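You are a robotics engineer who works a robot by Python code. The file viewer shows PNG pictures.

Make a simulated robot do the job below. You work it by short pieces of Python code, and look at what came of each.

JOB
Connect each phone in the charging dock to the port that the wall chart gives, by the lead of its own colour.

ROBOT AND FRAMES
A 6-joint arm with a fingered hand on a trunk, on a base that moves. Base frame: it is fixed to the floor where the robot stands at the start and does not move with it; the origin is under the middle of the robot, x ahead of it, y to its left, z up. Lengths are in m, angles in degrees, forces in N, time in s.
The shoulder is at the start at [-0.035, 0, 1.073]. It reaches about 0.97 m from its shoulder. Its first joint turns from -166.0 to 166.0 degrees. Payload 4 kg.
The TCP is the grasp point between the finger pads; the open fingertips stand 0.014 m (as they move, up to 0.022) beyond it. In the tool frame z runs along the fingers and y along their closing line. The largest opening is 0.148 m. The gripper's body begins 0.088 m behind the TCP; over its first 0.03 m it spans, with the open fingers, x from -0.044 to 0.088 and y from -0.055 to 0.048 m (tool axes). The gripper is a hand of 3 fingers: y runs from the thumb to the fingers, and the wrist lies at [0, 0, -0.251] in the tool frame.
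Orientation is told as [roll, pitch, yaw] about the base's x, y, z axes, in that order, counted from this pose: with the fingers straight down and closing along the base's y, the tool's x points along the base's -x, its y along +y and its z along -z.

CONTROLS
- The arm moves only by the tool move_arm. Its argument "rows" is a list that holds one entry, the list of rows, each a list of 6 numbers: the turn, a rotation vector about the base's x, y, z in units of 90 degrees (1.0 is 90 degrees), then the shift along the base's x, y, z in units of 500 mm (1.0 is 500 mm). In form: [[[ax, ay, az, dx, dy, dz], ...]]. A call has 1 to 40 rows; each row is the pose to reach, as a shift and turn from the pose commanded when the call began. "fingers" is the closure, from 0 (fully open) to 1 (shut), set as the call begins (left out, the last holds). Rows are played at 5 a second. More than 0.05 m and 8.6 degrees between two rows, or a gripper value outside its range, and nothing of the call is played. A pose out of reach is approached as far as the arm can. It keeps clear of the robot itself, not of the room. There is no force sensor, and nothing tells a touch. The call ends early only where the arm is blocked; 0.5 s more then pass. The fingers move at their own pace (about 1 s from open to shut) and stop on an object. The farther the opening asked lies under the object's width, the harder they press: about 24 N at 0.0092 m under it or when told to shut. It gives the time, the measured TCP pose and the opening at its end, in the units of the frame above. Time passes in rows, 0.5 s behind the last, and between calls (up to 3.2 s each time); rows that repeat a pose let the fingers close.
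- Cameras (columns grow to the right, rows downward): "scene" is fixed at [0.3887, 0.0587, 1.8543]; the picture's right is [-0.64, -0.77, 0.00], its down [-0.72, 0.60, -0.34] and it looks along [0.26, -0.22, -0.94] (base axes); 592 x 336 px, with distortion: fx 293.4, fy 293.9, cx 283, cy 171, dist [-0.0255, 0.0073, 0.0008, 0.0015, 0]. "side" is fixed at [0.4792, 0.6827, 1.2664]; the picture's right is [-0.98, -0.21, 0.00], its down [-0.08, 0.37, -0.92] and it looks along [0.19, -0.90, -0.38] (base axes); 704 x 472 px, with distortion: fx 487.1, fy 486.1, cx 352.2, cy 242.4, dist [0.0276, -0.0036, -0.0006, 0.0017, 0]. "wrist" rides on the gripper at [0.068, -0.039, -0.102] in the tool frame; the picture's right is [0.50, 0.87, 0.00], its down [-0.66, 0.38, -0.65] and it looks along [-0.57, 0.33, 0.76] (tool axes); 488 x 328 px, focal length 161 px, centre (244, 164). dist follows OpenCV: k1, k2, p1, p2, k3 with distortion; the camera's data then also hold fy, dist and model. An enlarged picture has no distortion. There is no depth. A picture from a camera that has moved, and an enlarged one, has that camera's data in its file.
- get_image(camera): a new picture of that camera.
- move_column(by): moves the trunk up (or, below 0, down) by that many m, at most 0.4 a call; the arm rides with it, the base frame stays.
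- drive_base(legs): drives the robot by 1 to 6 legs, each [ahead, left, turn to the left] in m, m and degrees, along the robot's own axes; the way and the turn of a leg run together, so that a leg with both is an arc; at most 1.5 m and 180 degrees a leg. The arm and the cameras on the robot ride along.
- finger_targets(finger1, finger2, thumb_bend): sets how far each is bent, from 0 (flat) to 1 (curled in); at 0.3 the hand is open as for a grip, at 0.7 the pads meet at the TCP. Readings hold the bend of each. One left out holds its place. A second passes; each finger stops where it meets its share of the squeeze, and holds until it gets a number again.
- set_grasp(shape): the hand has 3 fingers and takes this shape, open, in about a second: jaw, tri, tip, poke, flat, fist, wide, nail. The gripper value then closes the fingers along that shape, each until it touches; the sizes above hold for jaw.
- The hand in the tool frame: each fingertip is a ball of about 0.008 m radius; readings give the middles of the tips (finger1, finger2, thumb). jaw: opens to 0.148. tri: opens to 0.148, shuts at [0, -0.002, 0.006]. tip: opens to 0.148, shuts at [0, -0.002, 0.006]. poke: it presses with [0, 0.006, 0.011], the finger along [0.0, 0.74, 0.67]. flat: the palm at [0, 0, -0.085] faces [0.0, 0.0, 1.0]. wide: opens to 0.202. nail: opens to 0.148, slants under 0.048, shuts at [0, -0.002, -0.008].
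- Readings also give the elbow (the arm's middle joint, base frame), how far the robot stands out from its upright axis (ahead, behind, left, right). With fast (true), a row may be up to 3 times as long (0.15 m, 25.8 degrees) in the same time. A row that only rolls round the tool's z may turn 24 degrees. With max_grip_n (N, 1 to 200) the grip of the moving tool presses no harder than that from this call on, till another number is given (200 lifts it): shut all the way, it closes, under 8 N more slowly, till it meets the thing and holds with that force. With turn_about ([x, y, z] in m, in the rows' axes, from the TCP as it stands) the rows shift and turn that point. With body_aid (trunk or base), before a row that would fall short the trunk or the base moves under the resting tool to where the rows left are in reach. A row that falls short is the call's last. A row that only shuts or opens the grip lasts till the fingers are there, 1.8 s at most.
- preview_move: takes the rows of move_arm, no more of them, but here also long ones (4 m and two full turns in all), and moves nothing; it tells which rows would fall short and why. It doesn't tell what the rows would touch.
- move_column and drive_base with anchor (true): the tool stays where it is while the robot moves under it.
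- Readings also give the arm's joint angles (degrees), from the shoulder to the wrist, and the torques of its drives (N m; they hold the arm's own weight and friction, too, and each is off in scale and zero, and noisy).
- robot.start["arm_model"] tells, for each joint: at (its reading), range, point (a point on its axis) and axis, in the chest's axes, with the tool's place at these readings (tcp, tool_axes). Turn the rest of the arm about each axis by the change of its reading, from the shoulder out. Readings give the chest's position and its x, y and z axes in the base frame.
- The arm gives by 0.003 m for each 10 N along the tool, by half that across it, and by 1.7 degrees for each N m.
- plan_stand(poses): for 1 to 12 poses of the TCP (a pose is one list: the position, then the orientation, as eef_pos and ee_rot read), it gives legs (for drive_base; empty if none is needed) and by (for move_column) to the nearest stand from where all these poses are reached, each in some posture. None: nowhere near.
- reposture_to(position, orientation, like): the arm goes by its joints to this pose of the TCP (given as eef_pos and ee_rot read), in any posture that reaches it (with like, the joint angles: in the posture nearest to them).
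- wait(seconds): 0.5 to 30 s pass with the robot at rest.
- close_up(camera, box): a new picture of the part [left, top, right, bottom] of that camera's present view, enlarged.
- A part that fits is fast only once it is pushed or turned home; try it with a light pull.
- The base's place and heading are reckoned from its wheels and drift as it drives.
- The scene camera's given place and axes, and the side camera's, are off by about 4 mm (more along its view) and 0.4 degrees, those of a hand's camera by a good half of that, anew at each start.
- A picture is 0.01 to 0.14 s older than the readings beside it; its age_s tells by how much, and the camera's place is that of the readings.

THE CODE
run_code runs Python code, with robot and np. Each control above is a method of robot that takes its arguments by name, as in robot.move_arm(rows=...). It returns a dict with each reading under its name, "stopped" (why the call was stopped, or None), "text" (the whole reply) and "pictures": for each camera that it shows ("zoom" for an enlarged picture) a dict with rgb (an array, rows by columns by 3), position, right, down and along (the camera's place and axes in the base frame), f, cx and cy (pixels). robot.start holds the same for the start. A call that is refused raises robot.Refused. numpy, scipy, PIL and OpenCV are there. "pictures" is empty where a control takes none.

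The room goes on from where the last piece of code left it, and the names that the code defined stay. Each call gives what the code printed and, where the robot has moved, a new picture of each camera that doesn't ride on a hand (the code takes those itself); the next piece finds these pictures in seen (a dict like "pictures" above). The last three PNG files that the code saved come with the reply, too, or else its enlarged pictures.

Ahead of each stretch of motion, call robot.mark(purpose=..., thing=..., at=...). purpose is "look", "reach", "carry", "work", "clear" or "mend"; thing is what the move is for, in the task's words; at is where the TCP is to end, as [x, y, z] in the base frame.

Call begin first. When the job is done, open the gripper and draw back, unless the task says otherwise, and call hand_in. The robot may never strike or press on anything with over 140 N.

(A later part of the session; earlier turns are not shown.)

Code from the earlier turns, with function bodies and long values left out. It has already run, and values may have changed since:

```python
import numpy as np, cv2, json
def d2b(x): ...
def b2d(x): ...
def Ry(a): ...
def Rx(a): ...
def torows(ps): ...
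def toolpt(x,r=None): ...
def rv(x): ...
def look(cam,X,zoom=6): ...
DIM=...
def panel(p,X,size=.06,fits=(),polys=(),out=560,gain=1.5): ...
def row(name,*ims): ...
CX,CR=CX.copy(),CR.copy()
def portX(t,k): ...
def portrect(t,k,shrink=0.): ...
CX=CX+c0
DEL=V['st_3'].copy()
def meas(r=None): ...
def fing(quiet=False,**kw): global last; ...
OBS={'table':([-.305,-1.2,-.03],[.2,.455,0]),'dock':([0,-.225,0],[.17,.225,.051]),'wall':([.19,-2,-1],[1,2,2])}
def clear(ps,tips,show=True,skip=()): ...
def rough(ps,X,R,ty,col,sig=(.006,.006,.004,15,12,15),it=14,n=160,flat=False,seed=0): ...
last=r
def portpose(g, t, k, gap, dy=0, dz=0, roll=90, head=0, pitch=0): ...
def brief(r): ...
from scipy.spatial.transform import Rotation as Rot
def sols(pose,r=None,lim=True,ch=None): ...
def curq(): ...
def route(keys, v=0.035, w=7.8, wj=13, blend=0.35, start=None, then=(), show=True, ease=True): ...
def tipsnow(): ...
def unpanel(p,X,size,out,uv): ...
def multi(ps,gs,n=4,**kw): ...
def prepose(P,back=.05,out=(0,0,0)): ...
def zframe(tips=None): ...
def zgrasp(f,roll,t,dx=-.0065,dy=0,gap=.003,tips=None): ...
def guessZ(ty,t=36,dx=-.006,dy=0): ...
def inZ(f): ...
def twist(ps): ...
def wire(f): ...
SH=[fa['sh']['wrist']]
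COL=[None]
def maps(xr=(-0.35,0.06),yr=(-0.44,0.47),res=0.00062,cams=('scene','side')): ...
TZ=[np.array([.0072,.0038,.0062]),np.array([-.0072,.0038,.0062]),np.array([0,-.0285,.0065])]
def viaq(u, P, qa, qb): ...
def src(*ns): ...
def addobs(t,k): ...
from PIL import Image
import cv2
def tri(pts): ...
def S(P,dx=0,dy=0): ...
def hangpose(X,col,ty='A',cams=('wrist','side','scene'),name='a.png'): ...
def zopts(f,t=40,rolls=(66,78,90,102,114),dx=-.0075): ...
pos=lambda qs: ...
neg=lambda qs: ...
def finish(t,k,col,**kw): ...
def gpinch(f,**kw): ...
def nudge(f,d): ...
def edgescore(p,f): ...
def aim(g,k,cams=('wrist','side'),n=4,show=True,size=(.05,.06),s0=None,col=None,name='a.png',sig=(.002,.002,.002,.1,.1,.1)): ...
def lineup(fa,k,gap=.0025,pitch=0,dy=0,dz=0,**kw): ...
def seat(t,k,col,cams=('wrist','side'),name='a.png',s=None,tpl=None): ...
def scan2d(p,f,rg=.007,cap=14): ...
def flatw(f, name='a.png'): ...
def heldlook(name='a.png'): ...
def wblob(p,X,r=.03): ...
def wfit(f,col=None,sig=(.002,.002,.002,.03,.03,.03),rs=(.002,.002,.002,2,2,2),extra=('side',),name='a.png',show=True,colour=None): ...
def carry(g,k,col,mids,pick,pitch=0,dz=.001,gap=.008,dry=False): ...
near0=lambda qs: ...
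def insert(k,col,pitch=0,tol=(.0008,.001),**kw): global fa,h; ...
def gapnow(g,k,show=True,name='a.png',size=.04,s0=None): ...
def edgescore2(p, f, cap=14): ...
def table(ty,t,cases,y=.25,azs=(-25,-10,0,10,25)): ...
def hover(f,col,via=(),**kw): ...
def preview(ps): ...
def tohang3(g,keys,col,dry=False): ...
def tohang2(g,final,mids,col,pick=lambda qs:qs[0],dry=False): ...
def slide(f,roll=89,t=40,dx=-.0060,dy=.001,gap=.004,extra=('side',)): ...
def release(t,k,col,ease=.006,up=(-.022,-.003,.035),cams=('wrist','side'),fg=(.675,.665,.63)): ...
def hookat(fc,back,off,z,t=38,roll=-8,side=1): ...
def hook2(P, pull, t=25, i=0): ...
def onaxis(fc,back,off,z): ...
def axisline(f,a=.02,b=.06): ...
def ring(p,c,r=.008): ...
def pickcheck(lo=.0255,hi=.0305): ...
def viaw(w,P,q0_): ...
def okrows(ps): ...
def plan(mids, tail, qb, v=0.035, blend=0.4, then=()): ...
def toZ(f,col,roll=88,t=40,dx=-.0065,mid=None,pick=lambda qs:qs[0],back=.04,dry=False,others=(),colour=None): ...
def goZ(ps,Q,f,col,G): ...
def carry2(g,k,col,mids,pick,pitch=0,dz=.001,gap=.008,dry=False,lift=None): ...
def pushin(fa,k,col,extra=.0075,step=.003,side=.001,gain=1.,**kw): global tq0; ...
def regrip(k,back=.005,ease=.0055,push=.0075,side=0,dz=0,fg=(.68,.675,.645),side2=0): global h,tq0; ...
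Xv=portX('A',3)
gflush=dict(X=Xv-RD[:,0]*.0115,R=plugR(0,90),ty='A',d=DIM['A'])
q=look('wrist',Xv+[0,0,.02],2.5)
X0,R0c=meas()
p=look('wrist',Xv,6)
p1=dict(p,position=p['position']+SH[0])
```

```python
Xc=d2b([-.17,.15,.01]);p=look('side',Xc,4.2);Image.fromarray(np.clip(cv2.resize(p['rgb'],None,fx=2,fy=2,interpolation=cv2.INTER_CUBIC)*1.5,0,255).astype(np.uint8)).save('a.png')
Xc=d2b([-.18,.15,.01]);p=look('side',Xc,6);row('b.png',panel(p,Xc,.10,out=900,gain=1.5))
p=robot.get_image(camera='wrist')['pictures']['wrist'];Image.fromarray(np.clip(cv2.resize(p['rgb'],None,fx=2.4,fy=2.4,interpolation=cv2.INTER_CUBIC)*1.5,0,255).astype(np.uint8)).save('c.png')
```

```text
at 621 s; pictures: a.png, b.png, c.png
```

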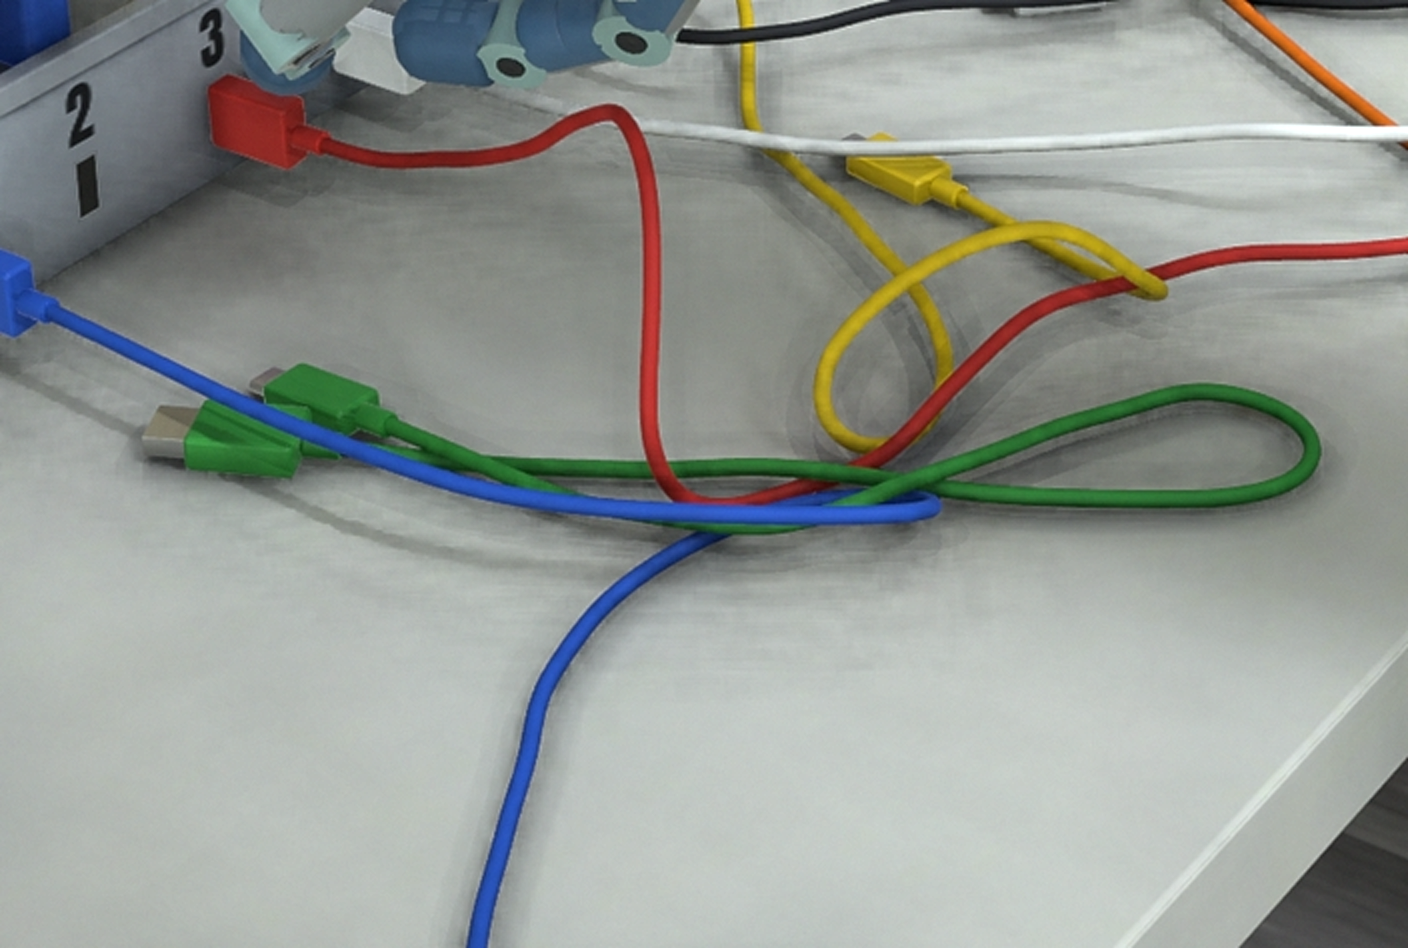

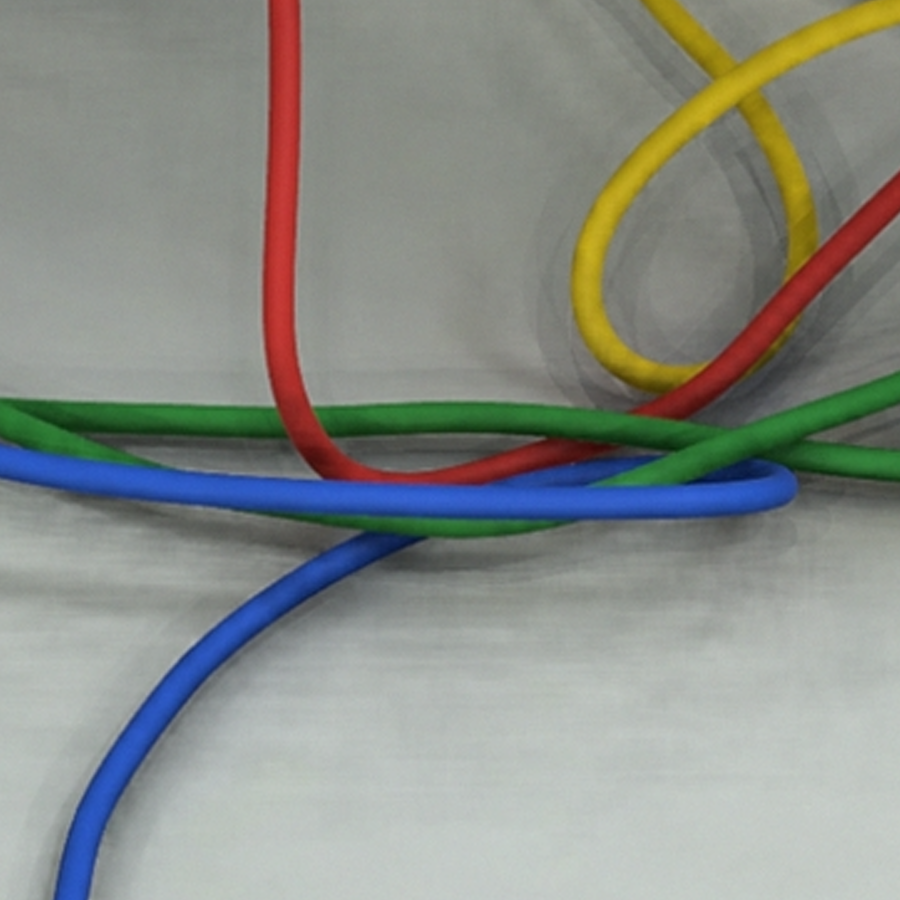

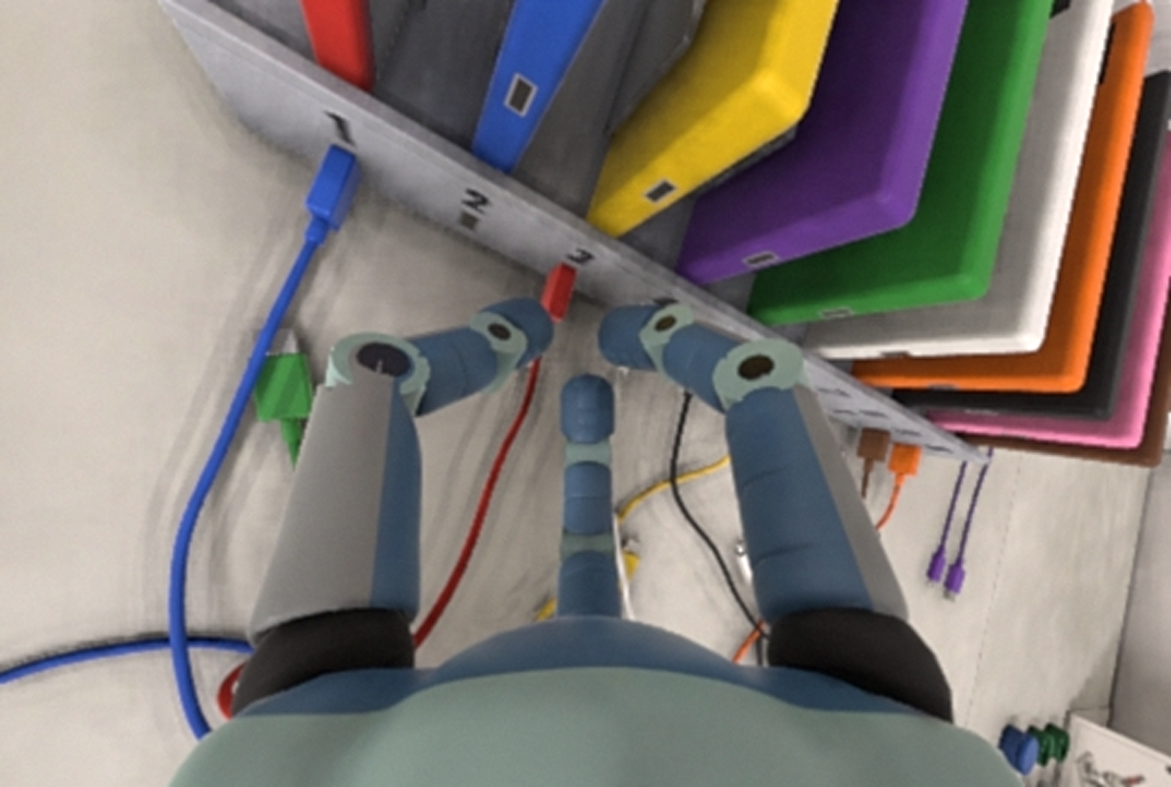

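```python
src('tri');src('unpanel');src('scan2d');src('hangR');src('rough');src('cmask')
X=d2b([-.32,-.15,-.15]);ps_=[look(c,X,6) for c in ('side','scene')];row('a.png',*[panel(p,X,.12,out=600,gain=2.) for p in ps_])
```

```text
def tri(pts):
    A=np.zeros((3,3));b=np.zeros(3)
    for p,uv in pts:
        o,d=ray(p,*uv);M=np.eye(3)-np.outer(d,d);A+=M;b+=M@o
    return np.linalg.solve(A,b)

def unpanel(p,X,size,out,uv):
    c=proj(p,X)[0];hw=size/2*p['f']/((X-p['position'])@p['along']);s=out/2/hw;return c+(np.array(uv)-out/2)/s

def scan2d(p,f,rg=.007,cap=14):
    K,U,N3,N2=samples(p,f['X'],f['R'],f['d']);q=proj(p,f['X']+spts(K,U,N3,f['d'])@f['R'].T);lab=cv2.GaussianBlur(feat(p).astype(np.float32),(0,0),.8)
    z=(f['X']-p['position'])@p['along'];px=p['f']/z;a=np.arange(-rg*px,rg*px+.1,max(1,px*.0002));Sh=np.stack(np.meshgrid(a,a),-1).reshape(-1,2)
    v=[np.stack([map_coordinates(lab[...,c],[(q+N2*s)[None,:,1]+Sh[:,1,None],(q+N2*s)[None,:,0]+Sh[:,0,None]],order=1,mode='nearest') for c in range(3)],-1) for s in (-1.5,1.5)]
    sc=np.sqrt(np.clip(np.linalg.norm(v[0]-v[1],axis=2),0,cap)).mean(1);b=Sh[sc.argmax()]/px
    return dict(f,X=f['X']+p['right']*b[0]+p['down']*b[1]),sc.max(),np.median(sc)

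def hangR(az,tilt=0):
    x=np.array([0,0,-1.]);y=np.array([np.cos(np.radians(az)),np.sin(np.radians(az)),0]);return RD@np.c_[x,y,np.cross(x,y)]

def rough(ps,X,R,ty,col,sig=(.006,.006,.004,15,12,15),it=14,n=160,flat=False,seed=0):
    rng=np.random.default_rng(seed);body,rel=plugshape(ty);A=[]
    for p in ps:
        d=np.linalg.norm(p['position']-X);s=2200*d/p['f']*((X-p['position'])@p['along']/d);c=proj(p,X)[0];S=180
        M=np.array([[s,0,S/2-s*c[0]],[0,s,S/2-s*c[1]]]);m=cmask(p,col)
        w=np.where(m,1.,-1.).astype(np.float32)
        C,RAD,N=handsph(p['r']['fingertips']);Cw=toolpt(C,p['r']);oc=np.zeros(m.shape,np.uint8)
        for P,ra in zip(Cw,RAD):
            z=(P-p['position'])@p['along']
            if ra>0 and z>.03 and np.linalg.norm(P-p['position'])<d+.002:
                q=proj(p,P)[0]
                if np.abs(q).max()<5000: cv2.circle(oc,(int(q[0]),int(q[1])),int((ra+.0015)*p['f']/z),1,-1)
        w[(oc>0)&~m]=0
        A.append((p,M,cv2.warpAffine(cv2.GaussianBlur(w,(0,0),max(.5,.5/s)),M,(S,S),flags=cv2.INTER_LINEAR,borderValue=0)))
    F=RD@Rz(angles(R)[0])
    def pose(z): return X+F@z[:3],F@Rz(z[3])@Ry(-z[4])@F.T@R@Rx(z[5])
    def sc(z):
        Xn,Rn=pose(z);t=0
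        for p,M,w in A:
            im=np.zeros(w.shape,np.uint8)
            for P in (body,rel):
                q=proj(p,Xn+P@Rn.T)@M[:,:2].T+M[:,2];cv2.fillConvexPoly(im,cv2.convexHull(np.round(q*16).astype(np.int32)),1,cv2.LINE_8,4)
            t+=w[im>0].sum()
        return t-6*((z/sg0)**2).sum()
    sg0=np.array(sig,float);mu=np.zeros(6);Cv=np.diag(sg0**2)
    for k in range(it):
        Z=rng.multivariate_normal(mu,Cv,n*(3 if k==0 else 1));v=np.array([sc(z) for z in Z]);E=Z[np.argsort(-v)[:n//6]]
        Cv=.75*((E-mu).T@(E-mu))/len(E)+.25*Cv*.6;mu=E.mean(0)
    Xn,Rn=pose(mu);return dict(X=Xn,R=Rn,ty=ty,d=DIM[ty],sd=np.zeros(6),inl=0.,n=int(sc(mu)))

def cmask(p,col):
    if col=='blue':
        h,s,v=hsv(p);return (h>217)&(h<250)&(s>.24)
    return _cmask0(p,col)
at 621 s; pictures: a.png
```

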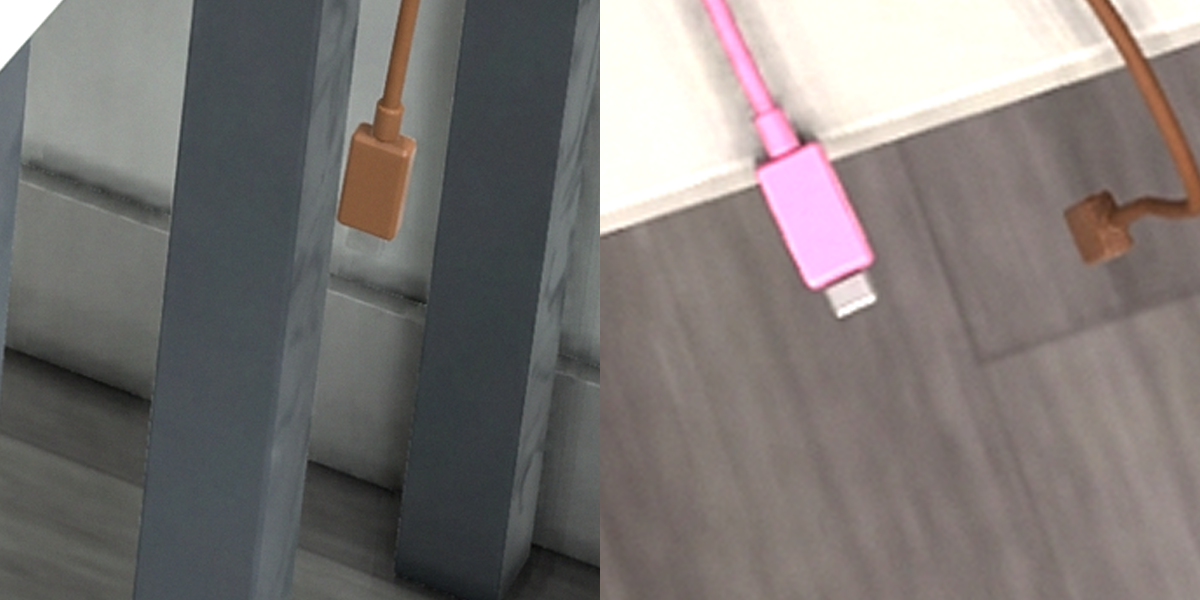

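```python
Xh=tri([(ps_[0],unpanel(ps_[0],X,.12,600,(377,182))),(ps_[1],unpanel(ps_[1],X,.12,600,(500,228)))]);print(b2d(Xh))
f=hangpose(Xh,'brown','C',cams=('side','scene'))
zopts(f,28)
print(b2d(portX('C',10)),[ (n,np.round(v,3).tolist()) for n,v in OBS.items() if n in('ph10','ph9','plA9','coA9')])
```

```text
[-0.3194 -0.1926 -0.1465]
 pos mm [-319.8 -192.  -146.1] head,pitch,roll [ -26.1  -86.  -117. ] sd [0.9  0.28 1.17 2.7  1.41 0.48] inl 0.79/82
[[0.8, 0.1, 0.1]] axes [[0.06, -0.03, -1.0], [-1.0, -0.02, -0.06]]
0 66 (63.3, 'f2L0', 'table') [[47, 89, 115, -3, -95, -87]] wrist [-0.53 -0.09 -0.03]
0 78 (67.9, 'f2L0', 'table') [[57, 90, 113, 157, 92, 83], [57, 90, 113, -23, -92, -97]] wrist [-0.55 -0.13 -0.03]
0 90 (71.6, 'f2L0', 'table') [[65, 89, 110, 139, 85, 77], [65, 89, 110, -41, -85, -103]] wrist [-0.55 -0.18 -0.03]
0 102 (74.7, 'f2L0', 'table') [[71, 88, 105, 123, 78, 77], [71, 88, 105, -57, -78, -103]] wrist [-0.55 -0.22 -0.03]
0 114 (76.9, 'f2L0', 'table') [[74, 87, 99, 107, 72, 80], [74, 87, 99, -73, -72, -100]] wrist [-0.54 -0.27 -0.03]
[ 0.006  -0.1892  0.0846] [('ph9', [[0.006, -0.153, 0.045], [0.16, -0.141, 0.121]]), ('ph10', [[0.006, -0.195, 0.045], [0.16, -0.183, 0.121]]), ('plA9', [[-0.023, -0.151, 0.01], [0.0, -0.143, 0.026]]), ('coA9', [[-0.058, -0.15, 0.014], [-0.023, -0.144, 0.021]])]
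at 621 s; pictures: a.png
```

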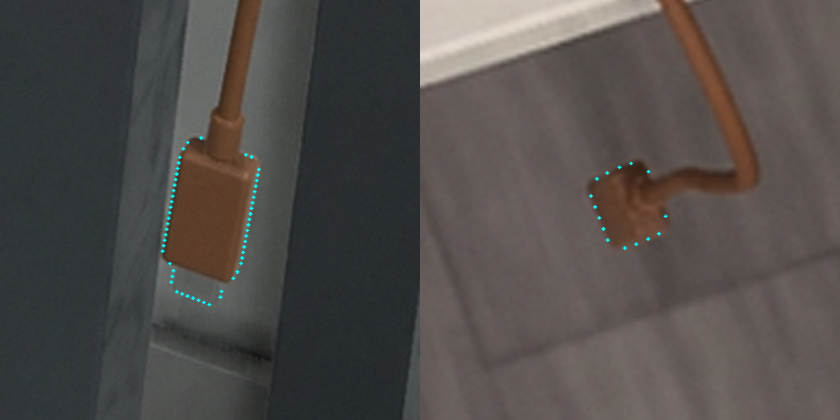

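```python
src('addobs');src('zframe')
TC=[np.array([.0068,.0080,.0075]),np.array([-.0068,.008,.0075]),np.array([0,-.0085,.007])]
def gC(t,dx,dy=0,tips=TC):
    m,Fz=zframe(tips);Rp=Fz@Ry(-t).T@Rx(-90).T;d=(tips[2]-m)@Fz[:,1]
    return dict(X=m+Fz[:,1]*d/2-Rp@np.array([dx,dy,0]),R=Rp,ty='C',d=DIM['C'])
keep=dict(OBS)
for kk in (4,6): addobs('C',kk)
for t in (20,28,35,42):
    for dx in (-.004,-.0065):
        g_=gC(t,dx);P=portpose(g_,'C',5,-.0064);print(t,dx,S(P)[-1]);clear([P],TC)
OBS.clear();OBS.update(keep)
for kk in (1,10): print(kk,S(portpose(gC(30,-.006),'C',kk,.005)))
```

```text
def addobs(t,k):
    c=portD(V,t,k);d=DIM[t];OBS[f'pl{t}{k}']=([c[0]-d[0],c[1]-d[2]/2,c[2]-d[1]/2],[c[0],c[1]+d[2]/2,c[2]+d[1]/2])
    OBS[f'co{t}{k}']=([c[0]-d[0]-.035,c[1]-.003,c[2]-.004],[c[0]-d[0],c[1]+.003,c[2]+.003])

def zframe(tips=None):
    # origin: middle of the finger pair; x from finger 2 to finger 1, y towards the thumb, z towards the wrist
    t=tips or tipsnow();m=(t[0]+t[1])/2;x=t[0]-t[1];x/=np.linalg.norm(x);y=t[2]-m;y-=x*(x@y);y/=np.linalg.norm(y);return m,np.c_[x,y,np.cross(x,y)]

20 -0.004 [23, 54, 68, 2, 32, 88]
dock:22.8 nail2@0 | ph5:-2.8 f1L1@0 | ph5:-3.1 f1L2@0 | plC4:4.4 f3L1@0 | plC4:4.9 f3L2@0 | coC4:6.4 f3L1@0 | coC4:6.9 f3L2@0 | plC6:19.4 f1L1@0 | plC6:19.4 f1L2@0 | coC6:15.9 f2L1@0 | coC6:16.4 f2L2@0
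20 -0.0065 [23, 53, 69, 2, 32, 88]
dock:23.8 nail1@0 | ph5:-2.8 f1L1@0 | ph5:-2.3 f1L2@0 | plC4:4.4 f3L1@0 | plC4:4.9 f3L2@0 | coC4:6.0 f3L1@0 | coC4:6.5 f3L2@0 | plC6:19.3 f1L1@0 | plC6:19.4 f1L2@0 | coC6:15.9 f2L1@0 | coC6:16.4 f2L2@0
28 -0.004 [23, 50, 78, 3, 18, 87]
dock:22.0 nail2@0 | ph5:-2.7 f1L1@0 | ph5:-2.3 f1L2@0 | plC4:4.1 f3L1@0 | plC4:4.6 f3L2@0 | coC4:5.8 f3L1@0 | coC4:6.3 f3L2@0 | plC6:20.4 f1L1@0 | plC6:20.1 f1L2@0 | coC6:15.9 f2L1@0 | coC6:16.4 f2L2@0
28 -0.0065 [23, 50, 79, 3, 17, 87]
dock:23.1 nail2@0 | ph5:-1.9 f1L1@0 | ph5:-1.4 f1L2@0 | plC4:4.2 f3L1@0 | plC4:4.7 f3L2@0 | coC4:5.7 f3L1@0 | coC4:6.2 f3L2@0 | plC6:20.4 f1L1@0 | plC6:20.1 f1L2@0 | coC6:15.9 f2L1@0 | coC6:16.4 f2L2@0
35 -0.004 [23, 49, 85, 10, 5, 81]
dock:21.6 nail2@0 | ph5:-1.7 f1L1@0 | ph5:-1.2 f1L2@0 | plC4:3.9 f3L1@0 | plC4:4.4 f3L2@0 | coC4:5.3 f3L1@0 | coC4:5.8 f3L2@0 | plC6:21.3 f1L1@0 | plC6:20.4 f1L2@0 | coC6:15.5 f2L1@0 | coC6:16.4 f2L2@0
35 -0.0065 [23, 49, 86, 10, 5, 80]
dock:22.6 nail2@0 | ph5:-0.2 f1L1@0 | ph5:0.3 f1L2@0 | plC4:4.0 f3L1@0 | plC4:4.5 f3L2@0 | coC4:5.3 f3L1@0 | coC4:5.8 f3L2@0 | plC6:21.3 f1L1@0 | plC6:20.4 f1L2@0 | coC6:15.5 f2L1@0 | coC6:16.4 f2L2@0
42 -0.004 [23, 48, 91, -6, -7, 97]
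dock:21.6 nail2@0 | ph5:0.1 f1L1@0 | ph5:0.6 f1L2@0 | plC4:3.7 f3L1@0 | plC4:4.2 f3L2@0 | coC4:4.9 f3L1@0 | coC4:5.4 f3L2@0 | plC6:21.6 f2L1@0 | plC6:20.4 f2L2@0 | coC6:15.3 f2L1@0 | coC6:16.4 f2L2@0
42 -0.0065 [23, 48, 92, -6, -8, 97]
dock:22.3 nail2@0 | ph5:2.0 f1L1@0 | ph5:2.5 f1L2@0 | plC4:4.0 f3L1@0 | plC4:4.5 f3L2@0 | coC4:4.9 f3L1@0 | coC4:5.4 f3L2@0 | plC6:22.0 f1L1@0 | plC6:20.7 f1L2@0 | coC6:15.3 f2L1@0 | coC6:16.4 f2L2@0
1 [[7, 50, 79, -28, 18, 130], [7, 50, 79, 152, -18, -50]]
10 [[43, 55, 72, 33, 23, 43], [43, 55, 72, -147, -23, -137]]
at 621 s; pictures: none, as the robot has not moved
```

```python
zopts(f,34,rolls=(84,90,96),dx=-.0067)
mids=[(.08,(-.10,.08,.10)),(.45,(-.25,-.05,.12)),(.85,(-.385,-.17,.0))]
_=toZ(f,'brown',90,34,dx=-.0067,mid=mids,pick=pos,dry=True);Image.new('RGB',(8,8)).save('a.png')
```

```text
0 84 (64.9, 'f2L0', 'table') [[60, 85, 115, 150, 82, 80], [60, 85, 115, -30, -82, -100]] wrist [-0.54 -0.15 -0.01]
0 90 (67.0, 'f2L0', 'table') [[64, 85, 113, 142, 79, 78], [64, 85, 113, -38, -79, -102]] wrist [-0.54 -0.18 -0.01]
0 96 (68.6, 'f2L0', 'table') [[67, 85, 111, 134, 75, 77], [67, 85, 111, -46, -75, -103]] wrist [-0.54 -0.2  -0.01]
Traceback (most recent call last):
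  File "code434", line 3, in <module>
    _=toZ(f,'brown',90,34,dx=-.0067,mid=mids,pick=pos,dry=True);Image.new('RGB',(8,8)).save('a.png')
  File "code396", line 22, in toZ
    ps,Q=plan(mids,[Pp],qb);pc=plugclear(ps,TZ,f);print('plug',pc,plugclear(ps[:3],tipsnow(),f),'at grasp',allcl(G,TZ),[(plugclear(ps,TZ,o),plugclear([G],TZ,o)) for o in others])
         ~~~~^^^^^^^^^^^^^^
  File "code396", line 18, in plan
    raise RuntimeError(f'no path {err}')
RuntimeError: no path preview
at 621 s; pictures: scene, side
```

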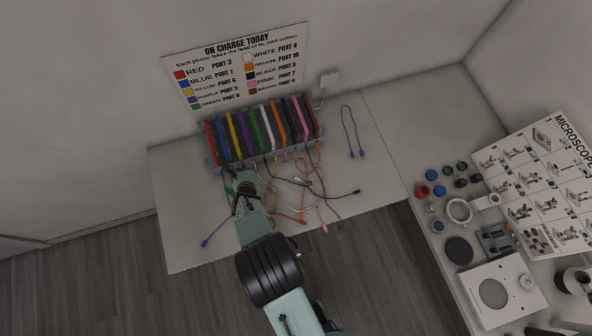

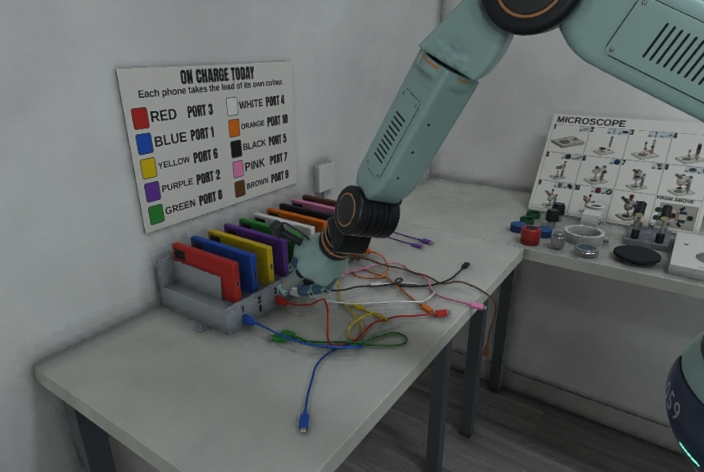

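```python
G=zgrasp(f,90,34,dx=-.0067,gap=.005,tips=TZ);Pp=prepose(G,.04);qb=pos(sols(Pp));qa=curq();print(qa.round(),qb.round())
ps,Q=route([viaq(u,P,qa,qb) for u,P in mids]+[Pp]);r=preview(ps);print(Q.round()[::2])
```

```text
[ 13.  50.  97.  39. -19.  59.] [ 69.  83. 119. 138.  81.  74.]
rows 29 keys [[39, -19, 59], [47, -11, 60], [84, 26, 66], [123, 66, 72], [138, 81, 74]] later []
would fall short: row 29 (row 29: joint 6 at its end (1 is at the shoulder); short by 0.003 m and 114.0 degrees; another posture of the arm reaches the last pose; with body_aid the robot looks for a place from which the rows are in reach)
fingertips at the last pose, as now bent (base frame): [[0.352, -0.21, 0.671], [0.365, -0.212, 0.692], [0.348, -0.237, 0.682]]
[[ 13.  48.  98.  40. -18.  59.]
 [ 15.  40. 105.  47. -11.  60.]
 [ 19.  36. 110.  55.  -3.  61.]
 [ 25.  33. 113.  62.   5.  62.]
 [ 31.  31. 116.  70.  12.  64.]
 [ 38.  29. 120.  78.  20.  65.]
 [ 45.  30. 124.  85.  28.  66.]
 [ 51.  33. 126.  92.  34.  67.]
 [ 57.  38. 128.  98.  41.  68.]
 [ 63.  44. 130. 105.  48.  69.]
 [ 68.  50. 132. 111.  54.  70.]
 [ 73.  56. 134. 118.  61.  71.]
 [ 75.  64. 132. 125.  68.  72.]
 [ 71.  77. 124. 133.  77.  73.]
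 [ 69.  83. 119. 138.  81.  74.]]
at 621 s; pictures: scene, side
```

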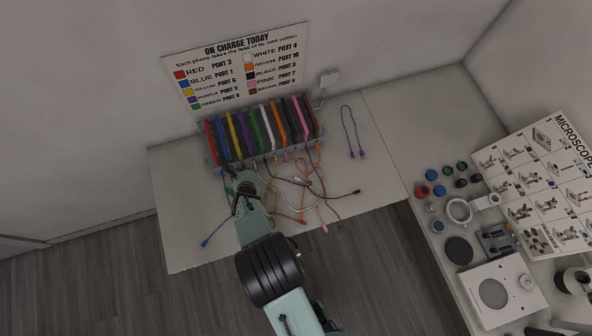

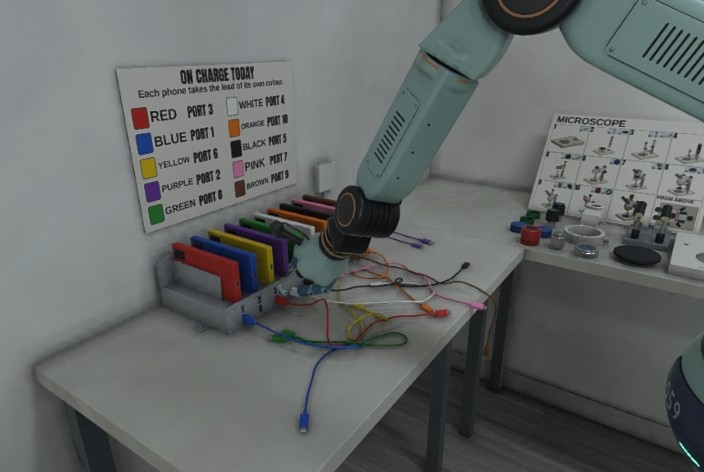

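```python
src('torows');print(twist(ps));q=[(X-DEL[:3],rv(DEL[3:]).T@R) for X,R in ps];print(np.round(torows(q)[0][-5:],3),np.linalg.norm(np.array(torows(q)[0])[-5:,:3],axis=1)*90)
```

```text
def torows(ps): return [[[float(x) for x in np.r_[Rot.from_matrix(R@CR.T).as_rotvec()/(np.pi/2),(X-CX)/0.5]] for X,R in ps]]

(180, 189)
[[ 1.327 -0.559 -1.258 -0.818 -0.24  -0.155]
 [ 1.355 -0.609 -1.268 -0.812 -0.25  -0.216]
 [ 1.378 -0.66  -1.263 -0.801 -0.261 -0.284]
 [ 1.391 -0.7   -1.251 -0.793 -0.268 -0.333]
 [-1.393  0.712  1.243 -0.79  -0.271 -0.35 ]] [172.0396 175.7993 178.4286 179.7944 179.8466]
at 621 s; pictures: none, as the robot has not moved
```

```python
def torows(ps):
    out=[];pv=np.zeros(3)
    for X,R in ps:
        v=Rot.from_matrix(R@CR.T).as_rotvec();n=np.linalg.norm(v)
        if n>1e-6:
            w=v-2*np.pi*v/n
            if np.linalg.norm(w-pv)<np.linalg.norm(v-pv): v=w
        pv=v;out.append([float(x) for x in np.r_[v/(np.pi/2),(X-CX)/0.5]])
    return [out]
_=toZ(f,'brown',90,34,dx=-.0067,mid=mids,pick=pos,dry=True);Image.new('RGB',(8,8)).save('a.png')
```

```text
rows 29 variant 0 7.8 from [ 39. -19.  59.] to [138.  81.  74.] twist (180, 189) q3 134.0
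plug (np.float64(0.0181), 'nail2', 28) (np.float64(0.3592), 'f2L0', 2) at grasp (67.0, 'f2L0', 'table') []
table:28.6 nail3@20 | plA3:28.6 nail3@0 | coA3:25.2 nail2@0
not played
at 621 s; pictures: scene, side, a.png
```

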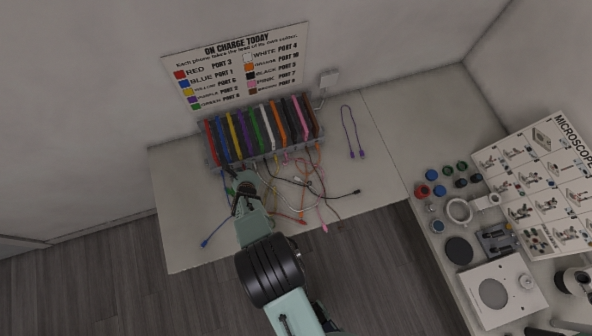

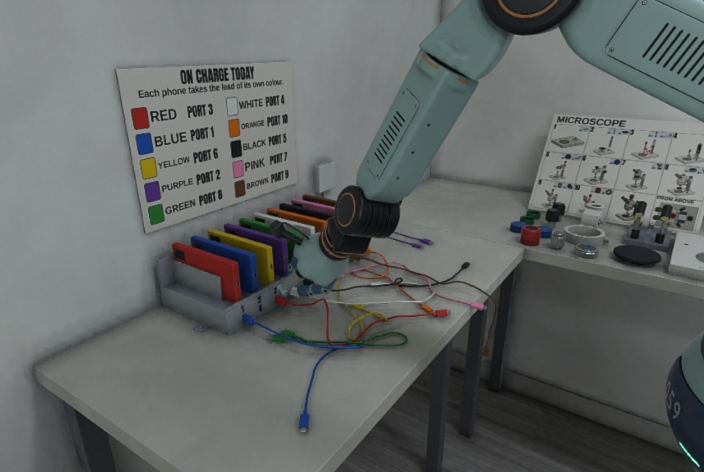

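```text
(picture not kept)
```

```python
mids=[(.08,(-.10,.08,.10)),(.45,(-.26,-.05,.125)),(.85,(-.395,-.17,.01))]
f=toZ(f,'brown',90,34,dx=-.0067,mid=mids,pick=pos,colour=True);Image.open('a.png').save('c.png');maps()
```

```text
rows 30 variant 0 7.8 from [ 39. -19.  59.] to [138.  81.  74.] twist (180, 189) q3 136.0
plug (np.float64(0.0181), 'nail2', 29) (np.float64(0.3594), 'f2L0', 2) at grasp (67.0, 'f2L0', 'table') []
plA3:28.4 nail3@0 | coA3:25.0 nail2@0
t 628.8  D [-360.3 -178.8 -116.4] read-cmd [ 2.8  0.4 -0.1] bend [0.7, 0.7, 0.59] tips [[6.7, 4.4, 5.5], [-8.2, 4.0, 5.9], [0.3, -28.1, 5.7]] F [ 19.5  -0.1 -15.3]
 pos mm [-321.3 -192.2 -146.1] head,pitch,roll [ -21.2  -85.8 -113.4] sd [0.54 1.64 0.22 0.86 0.38 2.48] inl 0.73/83
  moved [-0.1  1.4 -0.2]
balls f1,f2,th in plug [[-23.9, 35.5, 18.4], [-36.0, 26.7, 17.8], [-29.4, 32.7, -14.2]] wrist dir [-0.56  0.83  0.03]
at 629 s; pictures: scene, side, c.png, a.png, b.png
```

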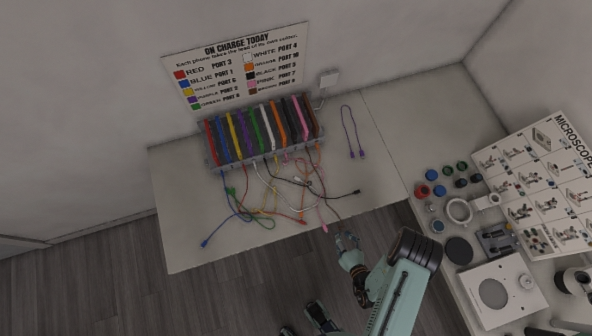

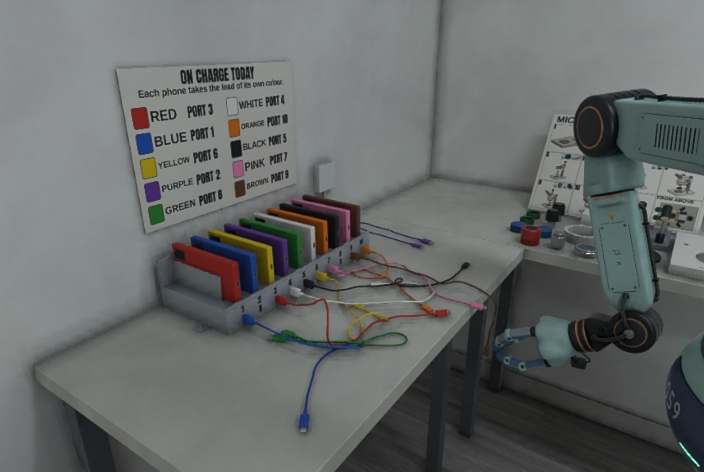

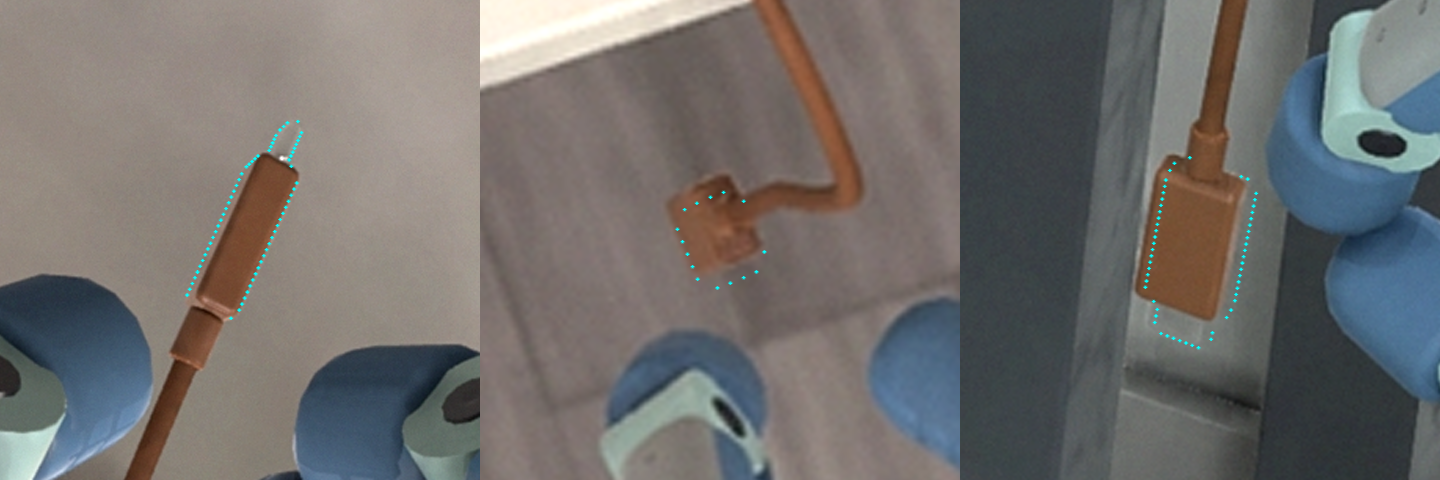

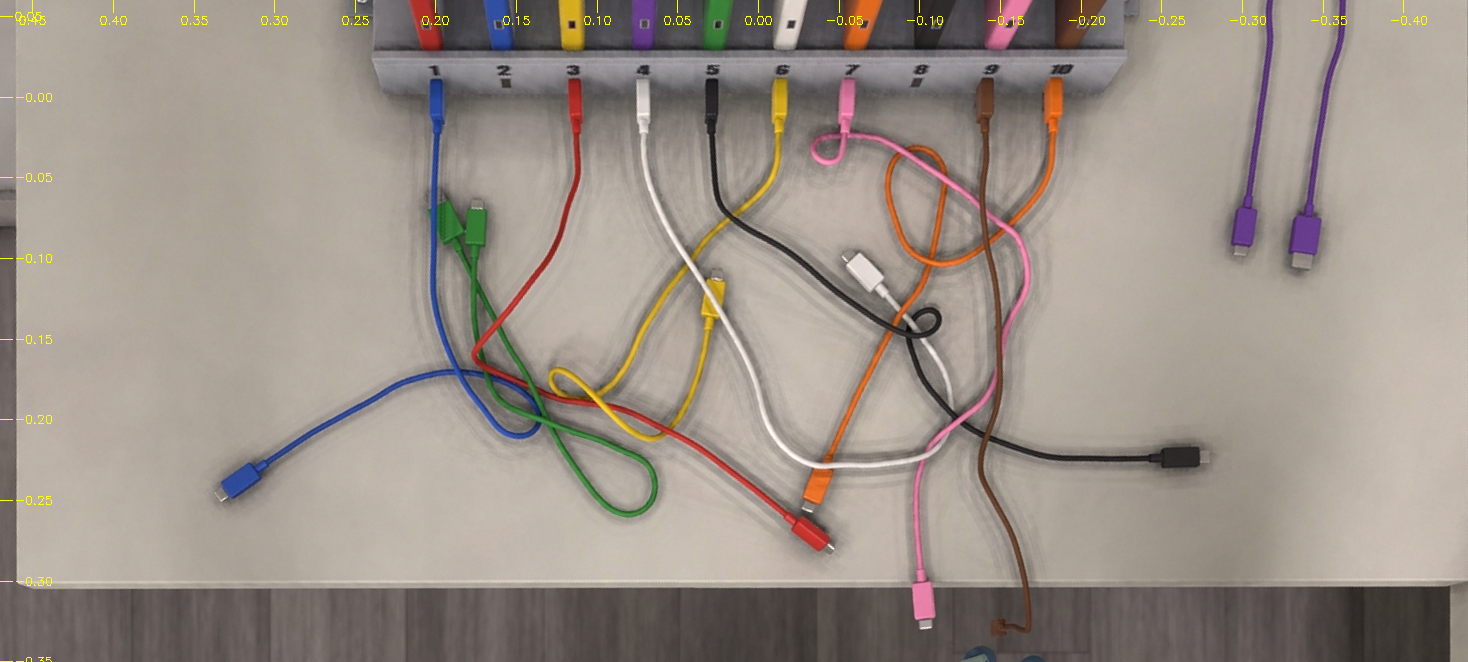

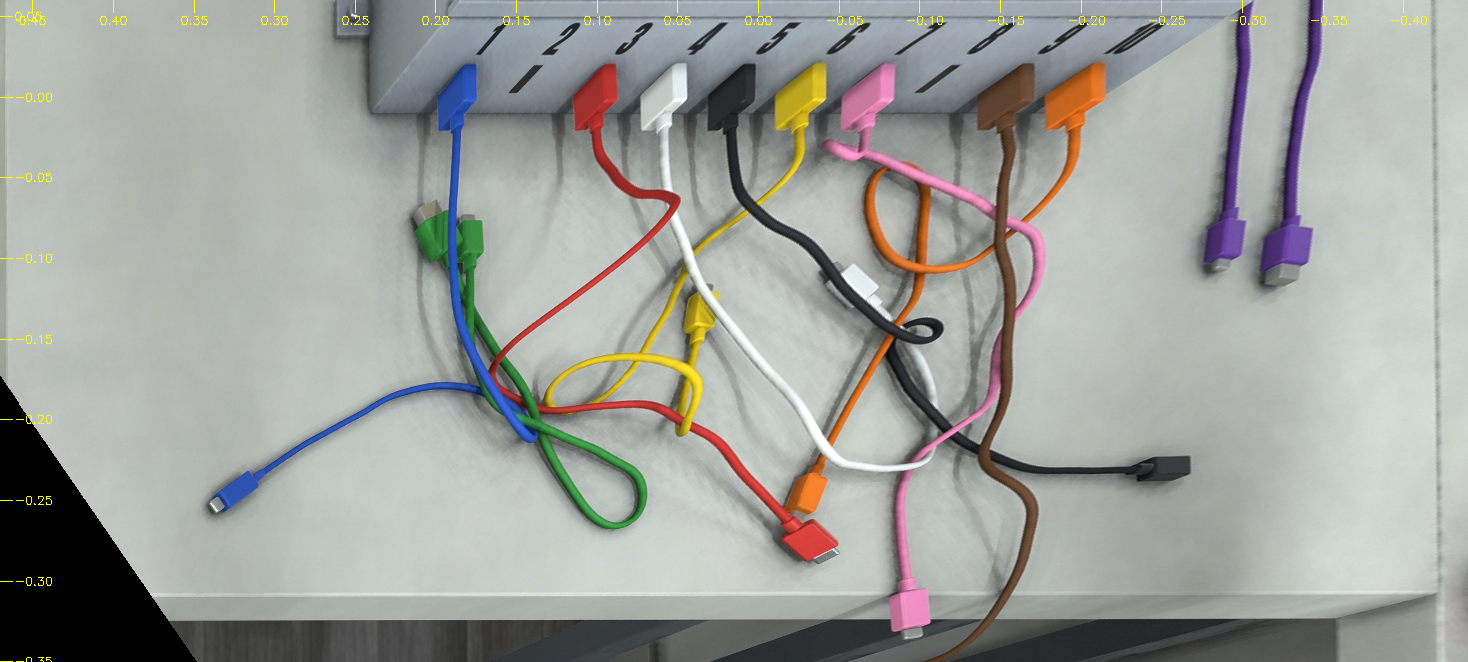

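```python
f=slide(f,90,34,dx=-.0067,dy=0,extra=('side','scene'));brief(last)
```

```text
(np.float64(0.0044), 'f2L2', 4)

 pos mm [-323.1 -193.5 -146.5] head,pitch,roll [ -15.1  -85.6 -107.8] sd [0.33 1.36 0.27 0.67 0.3  1.38] inl 0.83/86
  moved [ 0.4  1.9 -1.2]
balls f1,f2,th in plug [[-1.8, 2.3, 17.1], [-13.9, -6.4, 16.7], [-7.4, -1.0, -15.4]] wrist dir [-0.56  0.83  0.02]
t 630.2  D [-327.5 -180.7 -136.6] read-cmd [1.4 1.8 2.2] bend [0.7, 0.7, 0.59] tips [[6.7, 4.4, 5.5], [-8.2, 4.0, 5.9], [0.3, -28.1, 5.7]] F [ 18.    0.3 -14.2]
at 630 s; pictures: scene, side, a.png
```

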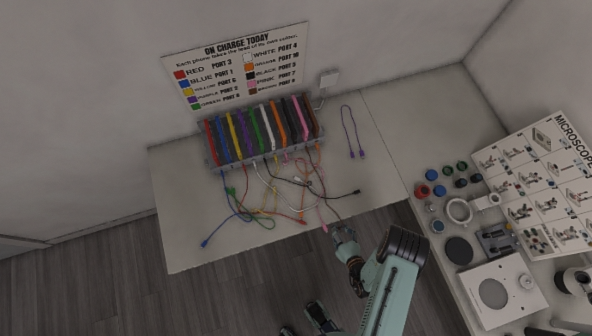

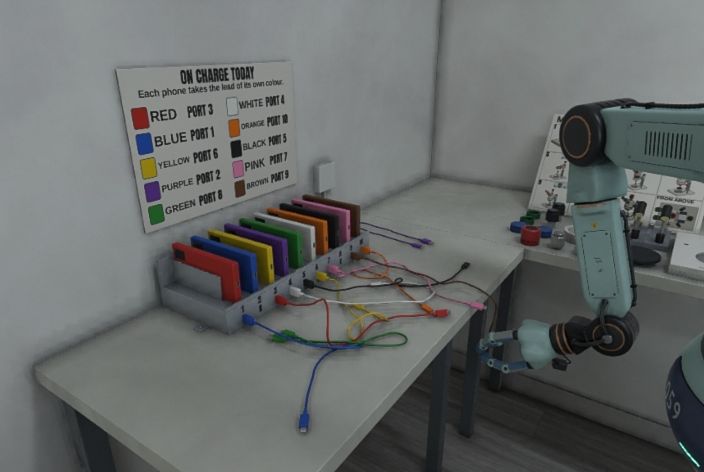

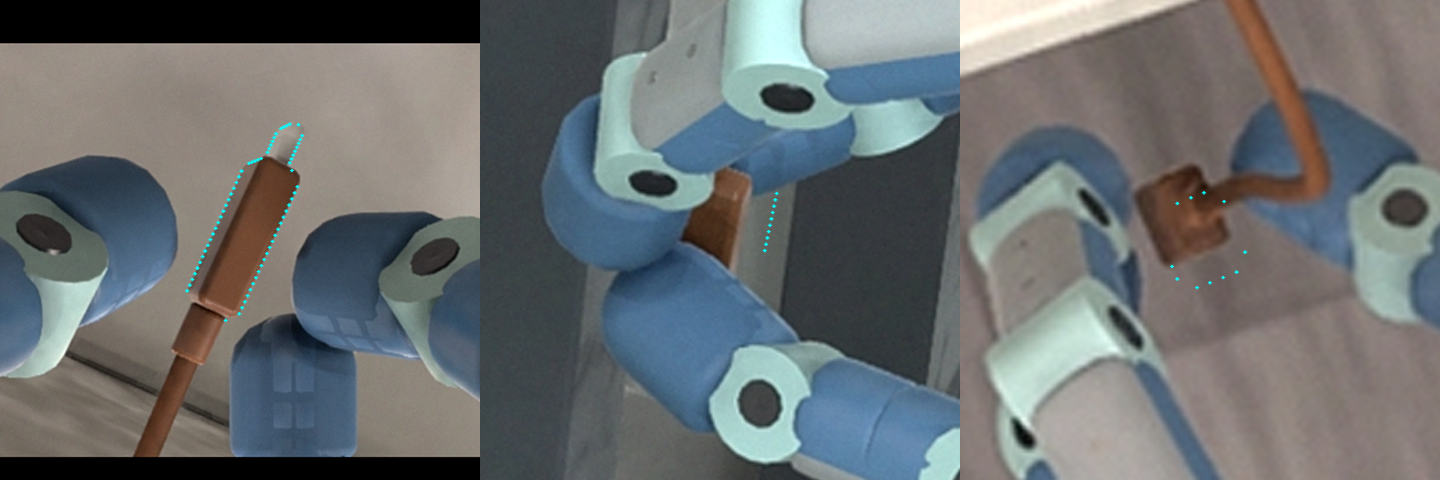

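```python
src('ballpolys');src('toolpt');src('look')
ps_=[look(c,f['X'],6) for c in ('side','scene')]
def balls(p,off=np.zeros(3),rad=.008):
    out=[]
    for t in tipsnow():
        C=toolpt(np.array(t))+off;u=C-p['position'];u/=np.linalg.norm(u);a=np.cross(u,p['down']);a/=np.linalg.norm(a);b=np.cross(u,a);th=np.linspace(0,2*np.pi,40)
        out.append(C+rad*(np.outer(np.cos(th),a)+np.outer(np.sin(th),b)))
    return out
f0=dict(f,X=d2b([-.3198,-.192,-.1461]))
row('a.png',*[panel(p,f['X'],.06,[],balls(p)+wire(f0)[:6],out=700,gain=1.8) for p in ps_])
```

```text
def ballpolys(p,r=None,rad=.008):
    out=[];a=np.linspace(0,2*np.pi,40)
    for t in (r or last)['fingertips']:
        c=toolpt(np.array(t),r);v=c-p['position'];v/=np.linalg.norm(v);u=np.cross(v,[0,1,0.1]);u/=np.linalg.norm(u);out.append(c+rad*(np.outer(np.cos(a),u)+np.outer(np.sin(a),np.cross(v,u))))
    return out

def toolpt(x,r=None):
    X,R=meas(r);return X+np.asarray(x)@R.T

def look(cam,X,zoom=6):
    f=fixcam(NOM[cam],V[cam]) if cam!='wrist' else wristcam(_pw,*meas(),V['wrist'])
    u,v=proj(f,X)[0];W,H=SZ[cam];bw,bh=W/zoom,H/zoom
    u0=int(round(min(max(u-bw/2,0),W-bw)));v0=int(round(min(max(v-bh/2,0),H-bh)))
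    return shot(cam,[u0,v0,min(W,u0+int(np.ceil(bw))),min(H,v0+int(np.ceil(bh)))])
at 630 s; pictures: a.png
```

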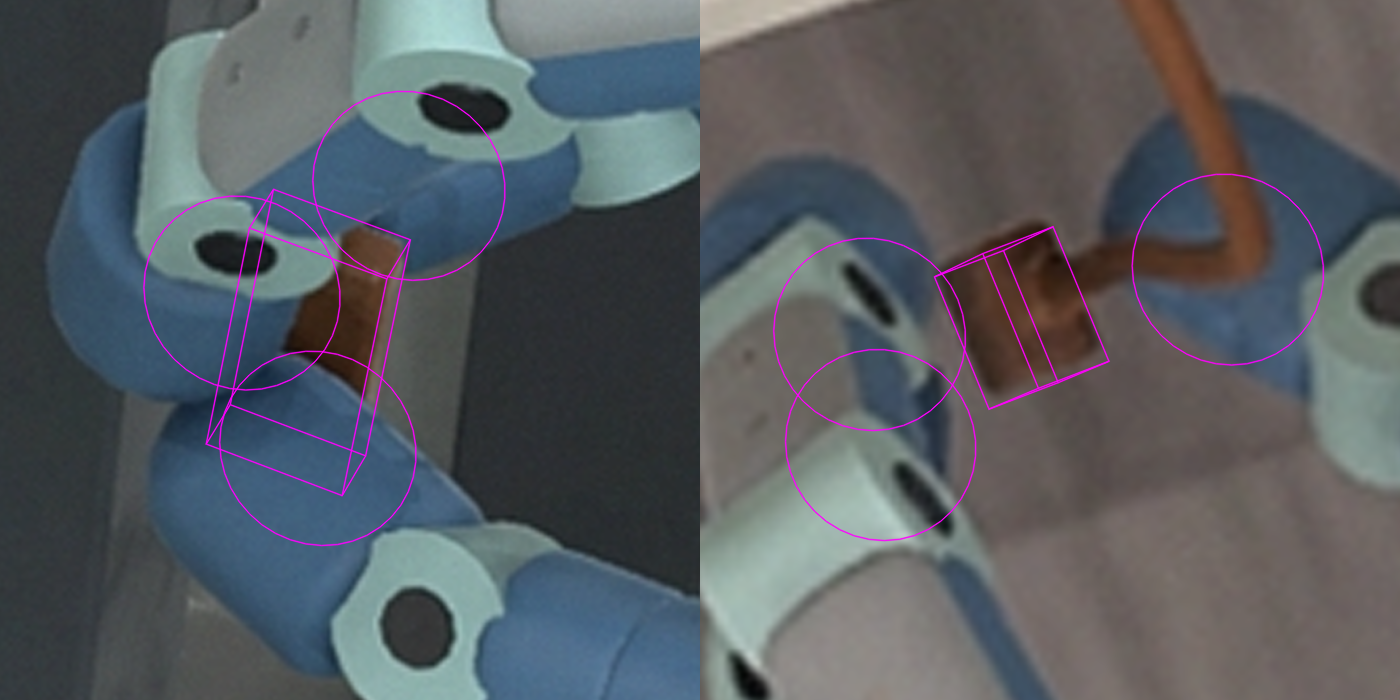

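```python
def zclose(ty,col,t=None,dx=None,name='a.png',colour=None):
    t=t or (41 if ty=='A' else 34);dx=dx or -.0062
    COL[0]=col;fing(thumb_bend=.70)
    g=guessZ(ty,t,dx);p=look('wrist',g['X'],4.6);gs=[g]+[dict(g,X=g['X']+g['R']@np.array([a,b,0])) for a in (-.0015,.0015) for b in (-.001,.001)]
    if colour or col not in ('black','white','brown'): gs.append(rough([p],g['X'],g['R'],ty,col,(.002,.002,.002,6,6,8)))
    h=multi([p],gs,n=3,spread=(.0006,4),sig=(.0015,.0015,.0007,.15,.15,.15));print('inl %.2f/%d'%(h['inl'],h['n']));inZ(h)
    row(name,panel(p,h['X'],.05,[h],out=560,gain=1.9),panel(p,h['X'],.05,[],wire(h),out=560,gain=1.9));return h
nudge(f,[0,.0023,0]);tq0=last['joint torques'];h=zclose('C','brown',colour=True)
```

```text
t 632.0  D [-329.8 -180.8 -136.7] read-cmd [0.8 1.2 1.2] bend [0.68, 0.68, 0.7] tips [[8.1, 8.8, 7.7], [-7.5, 8.1, 8.3], [-0.4, -8.9, 6.8]] F [-1.1  0.1  0.9]
inl 0.58/48
balls f1,f2,th in plug [[-1.8, 5.2, 10.5], [-14.2, -4.2, 8.9], [-7.8, 0.8, -7.7]] wrist dir [-0.57  0.82 -0.06]
at 632 s; pictures: scene, side, a.png
```

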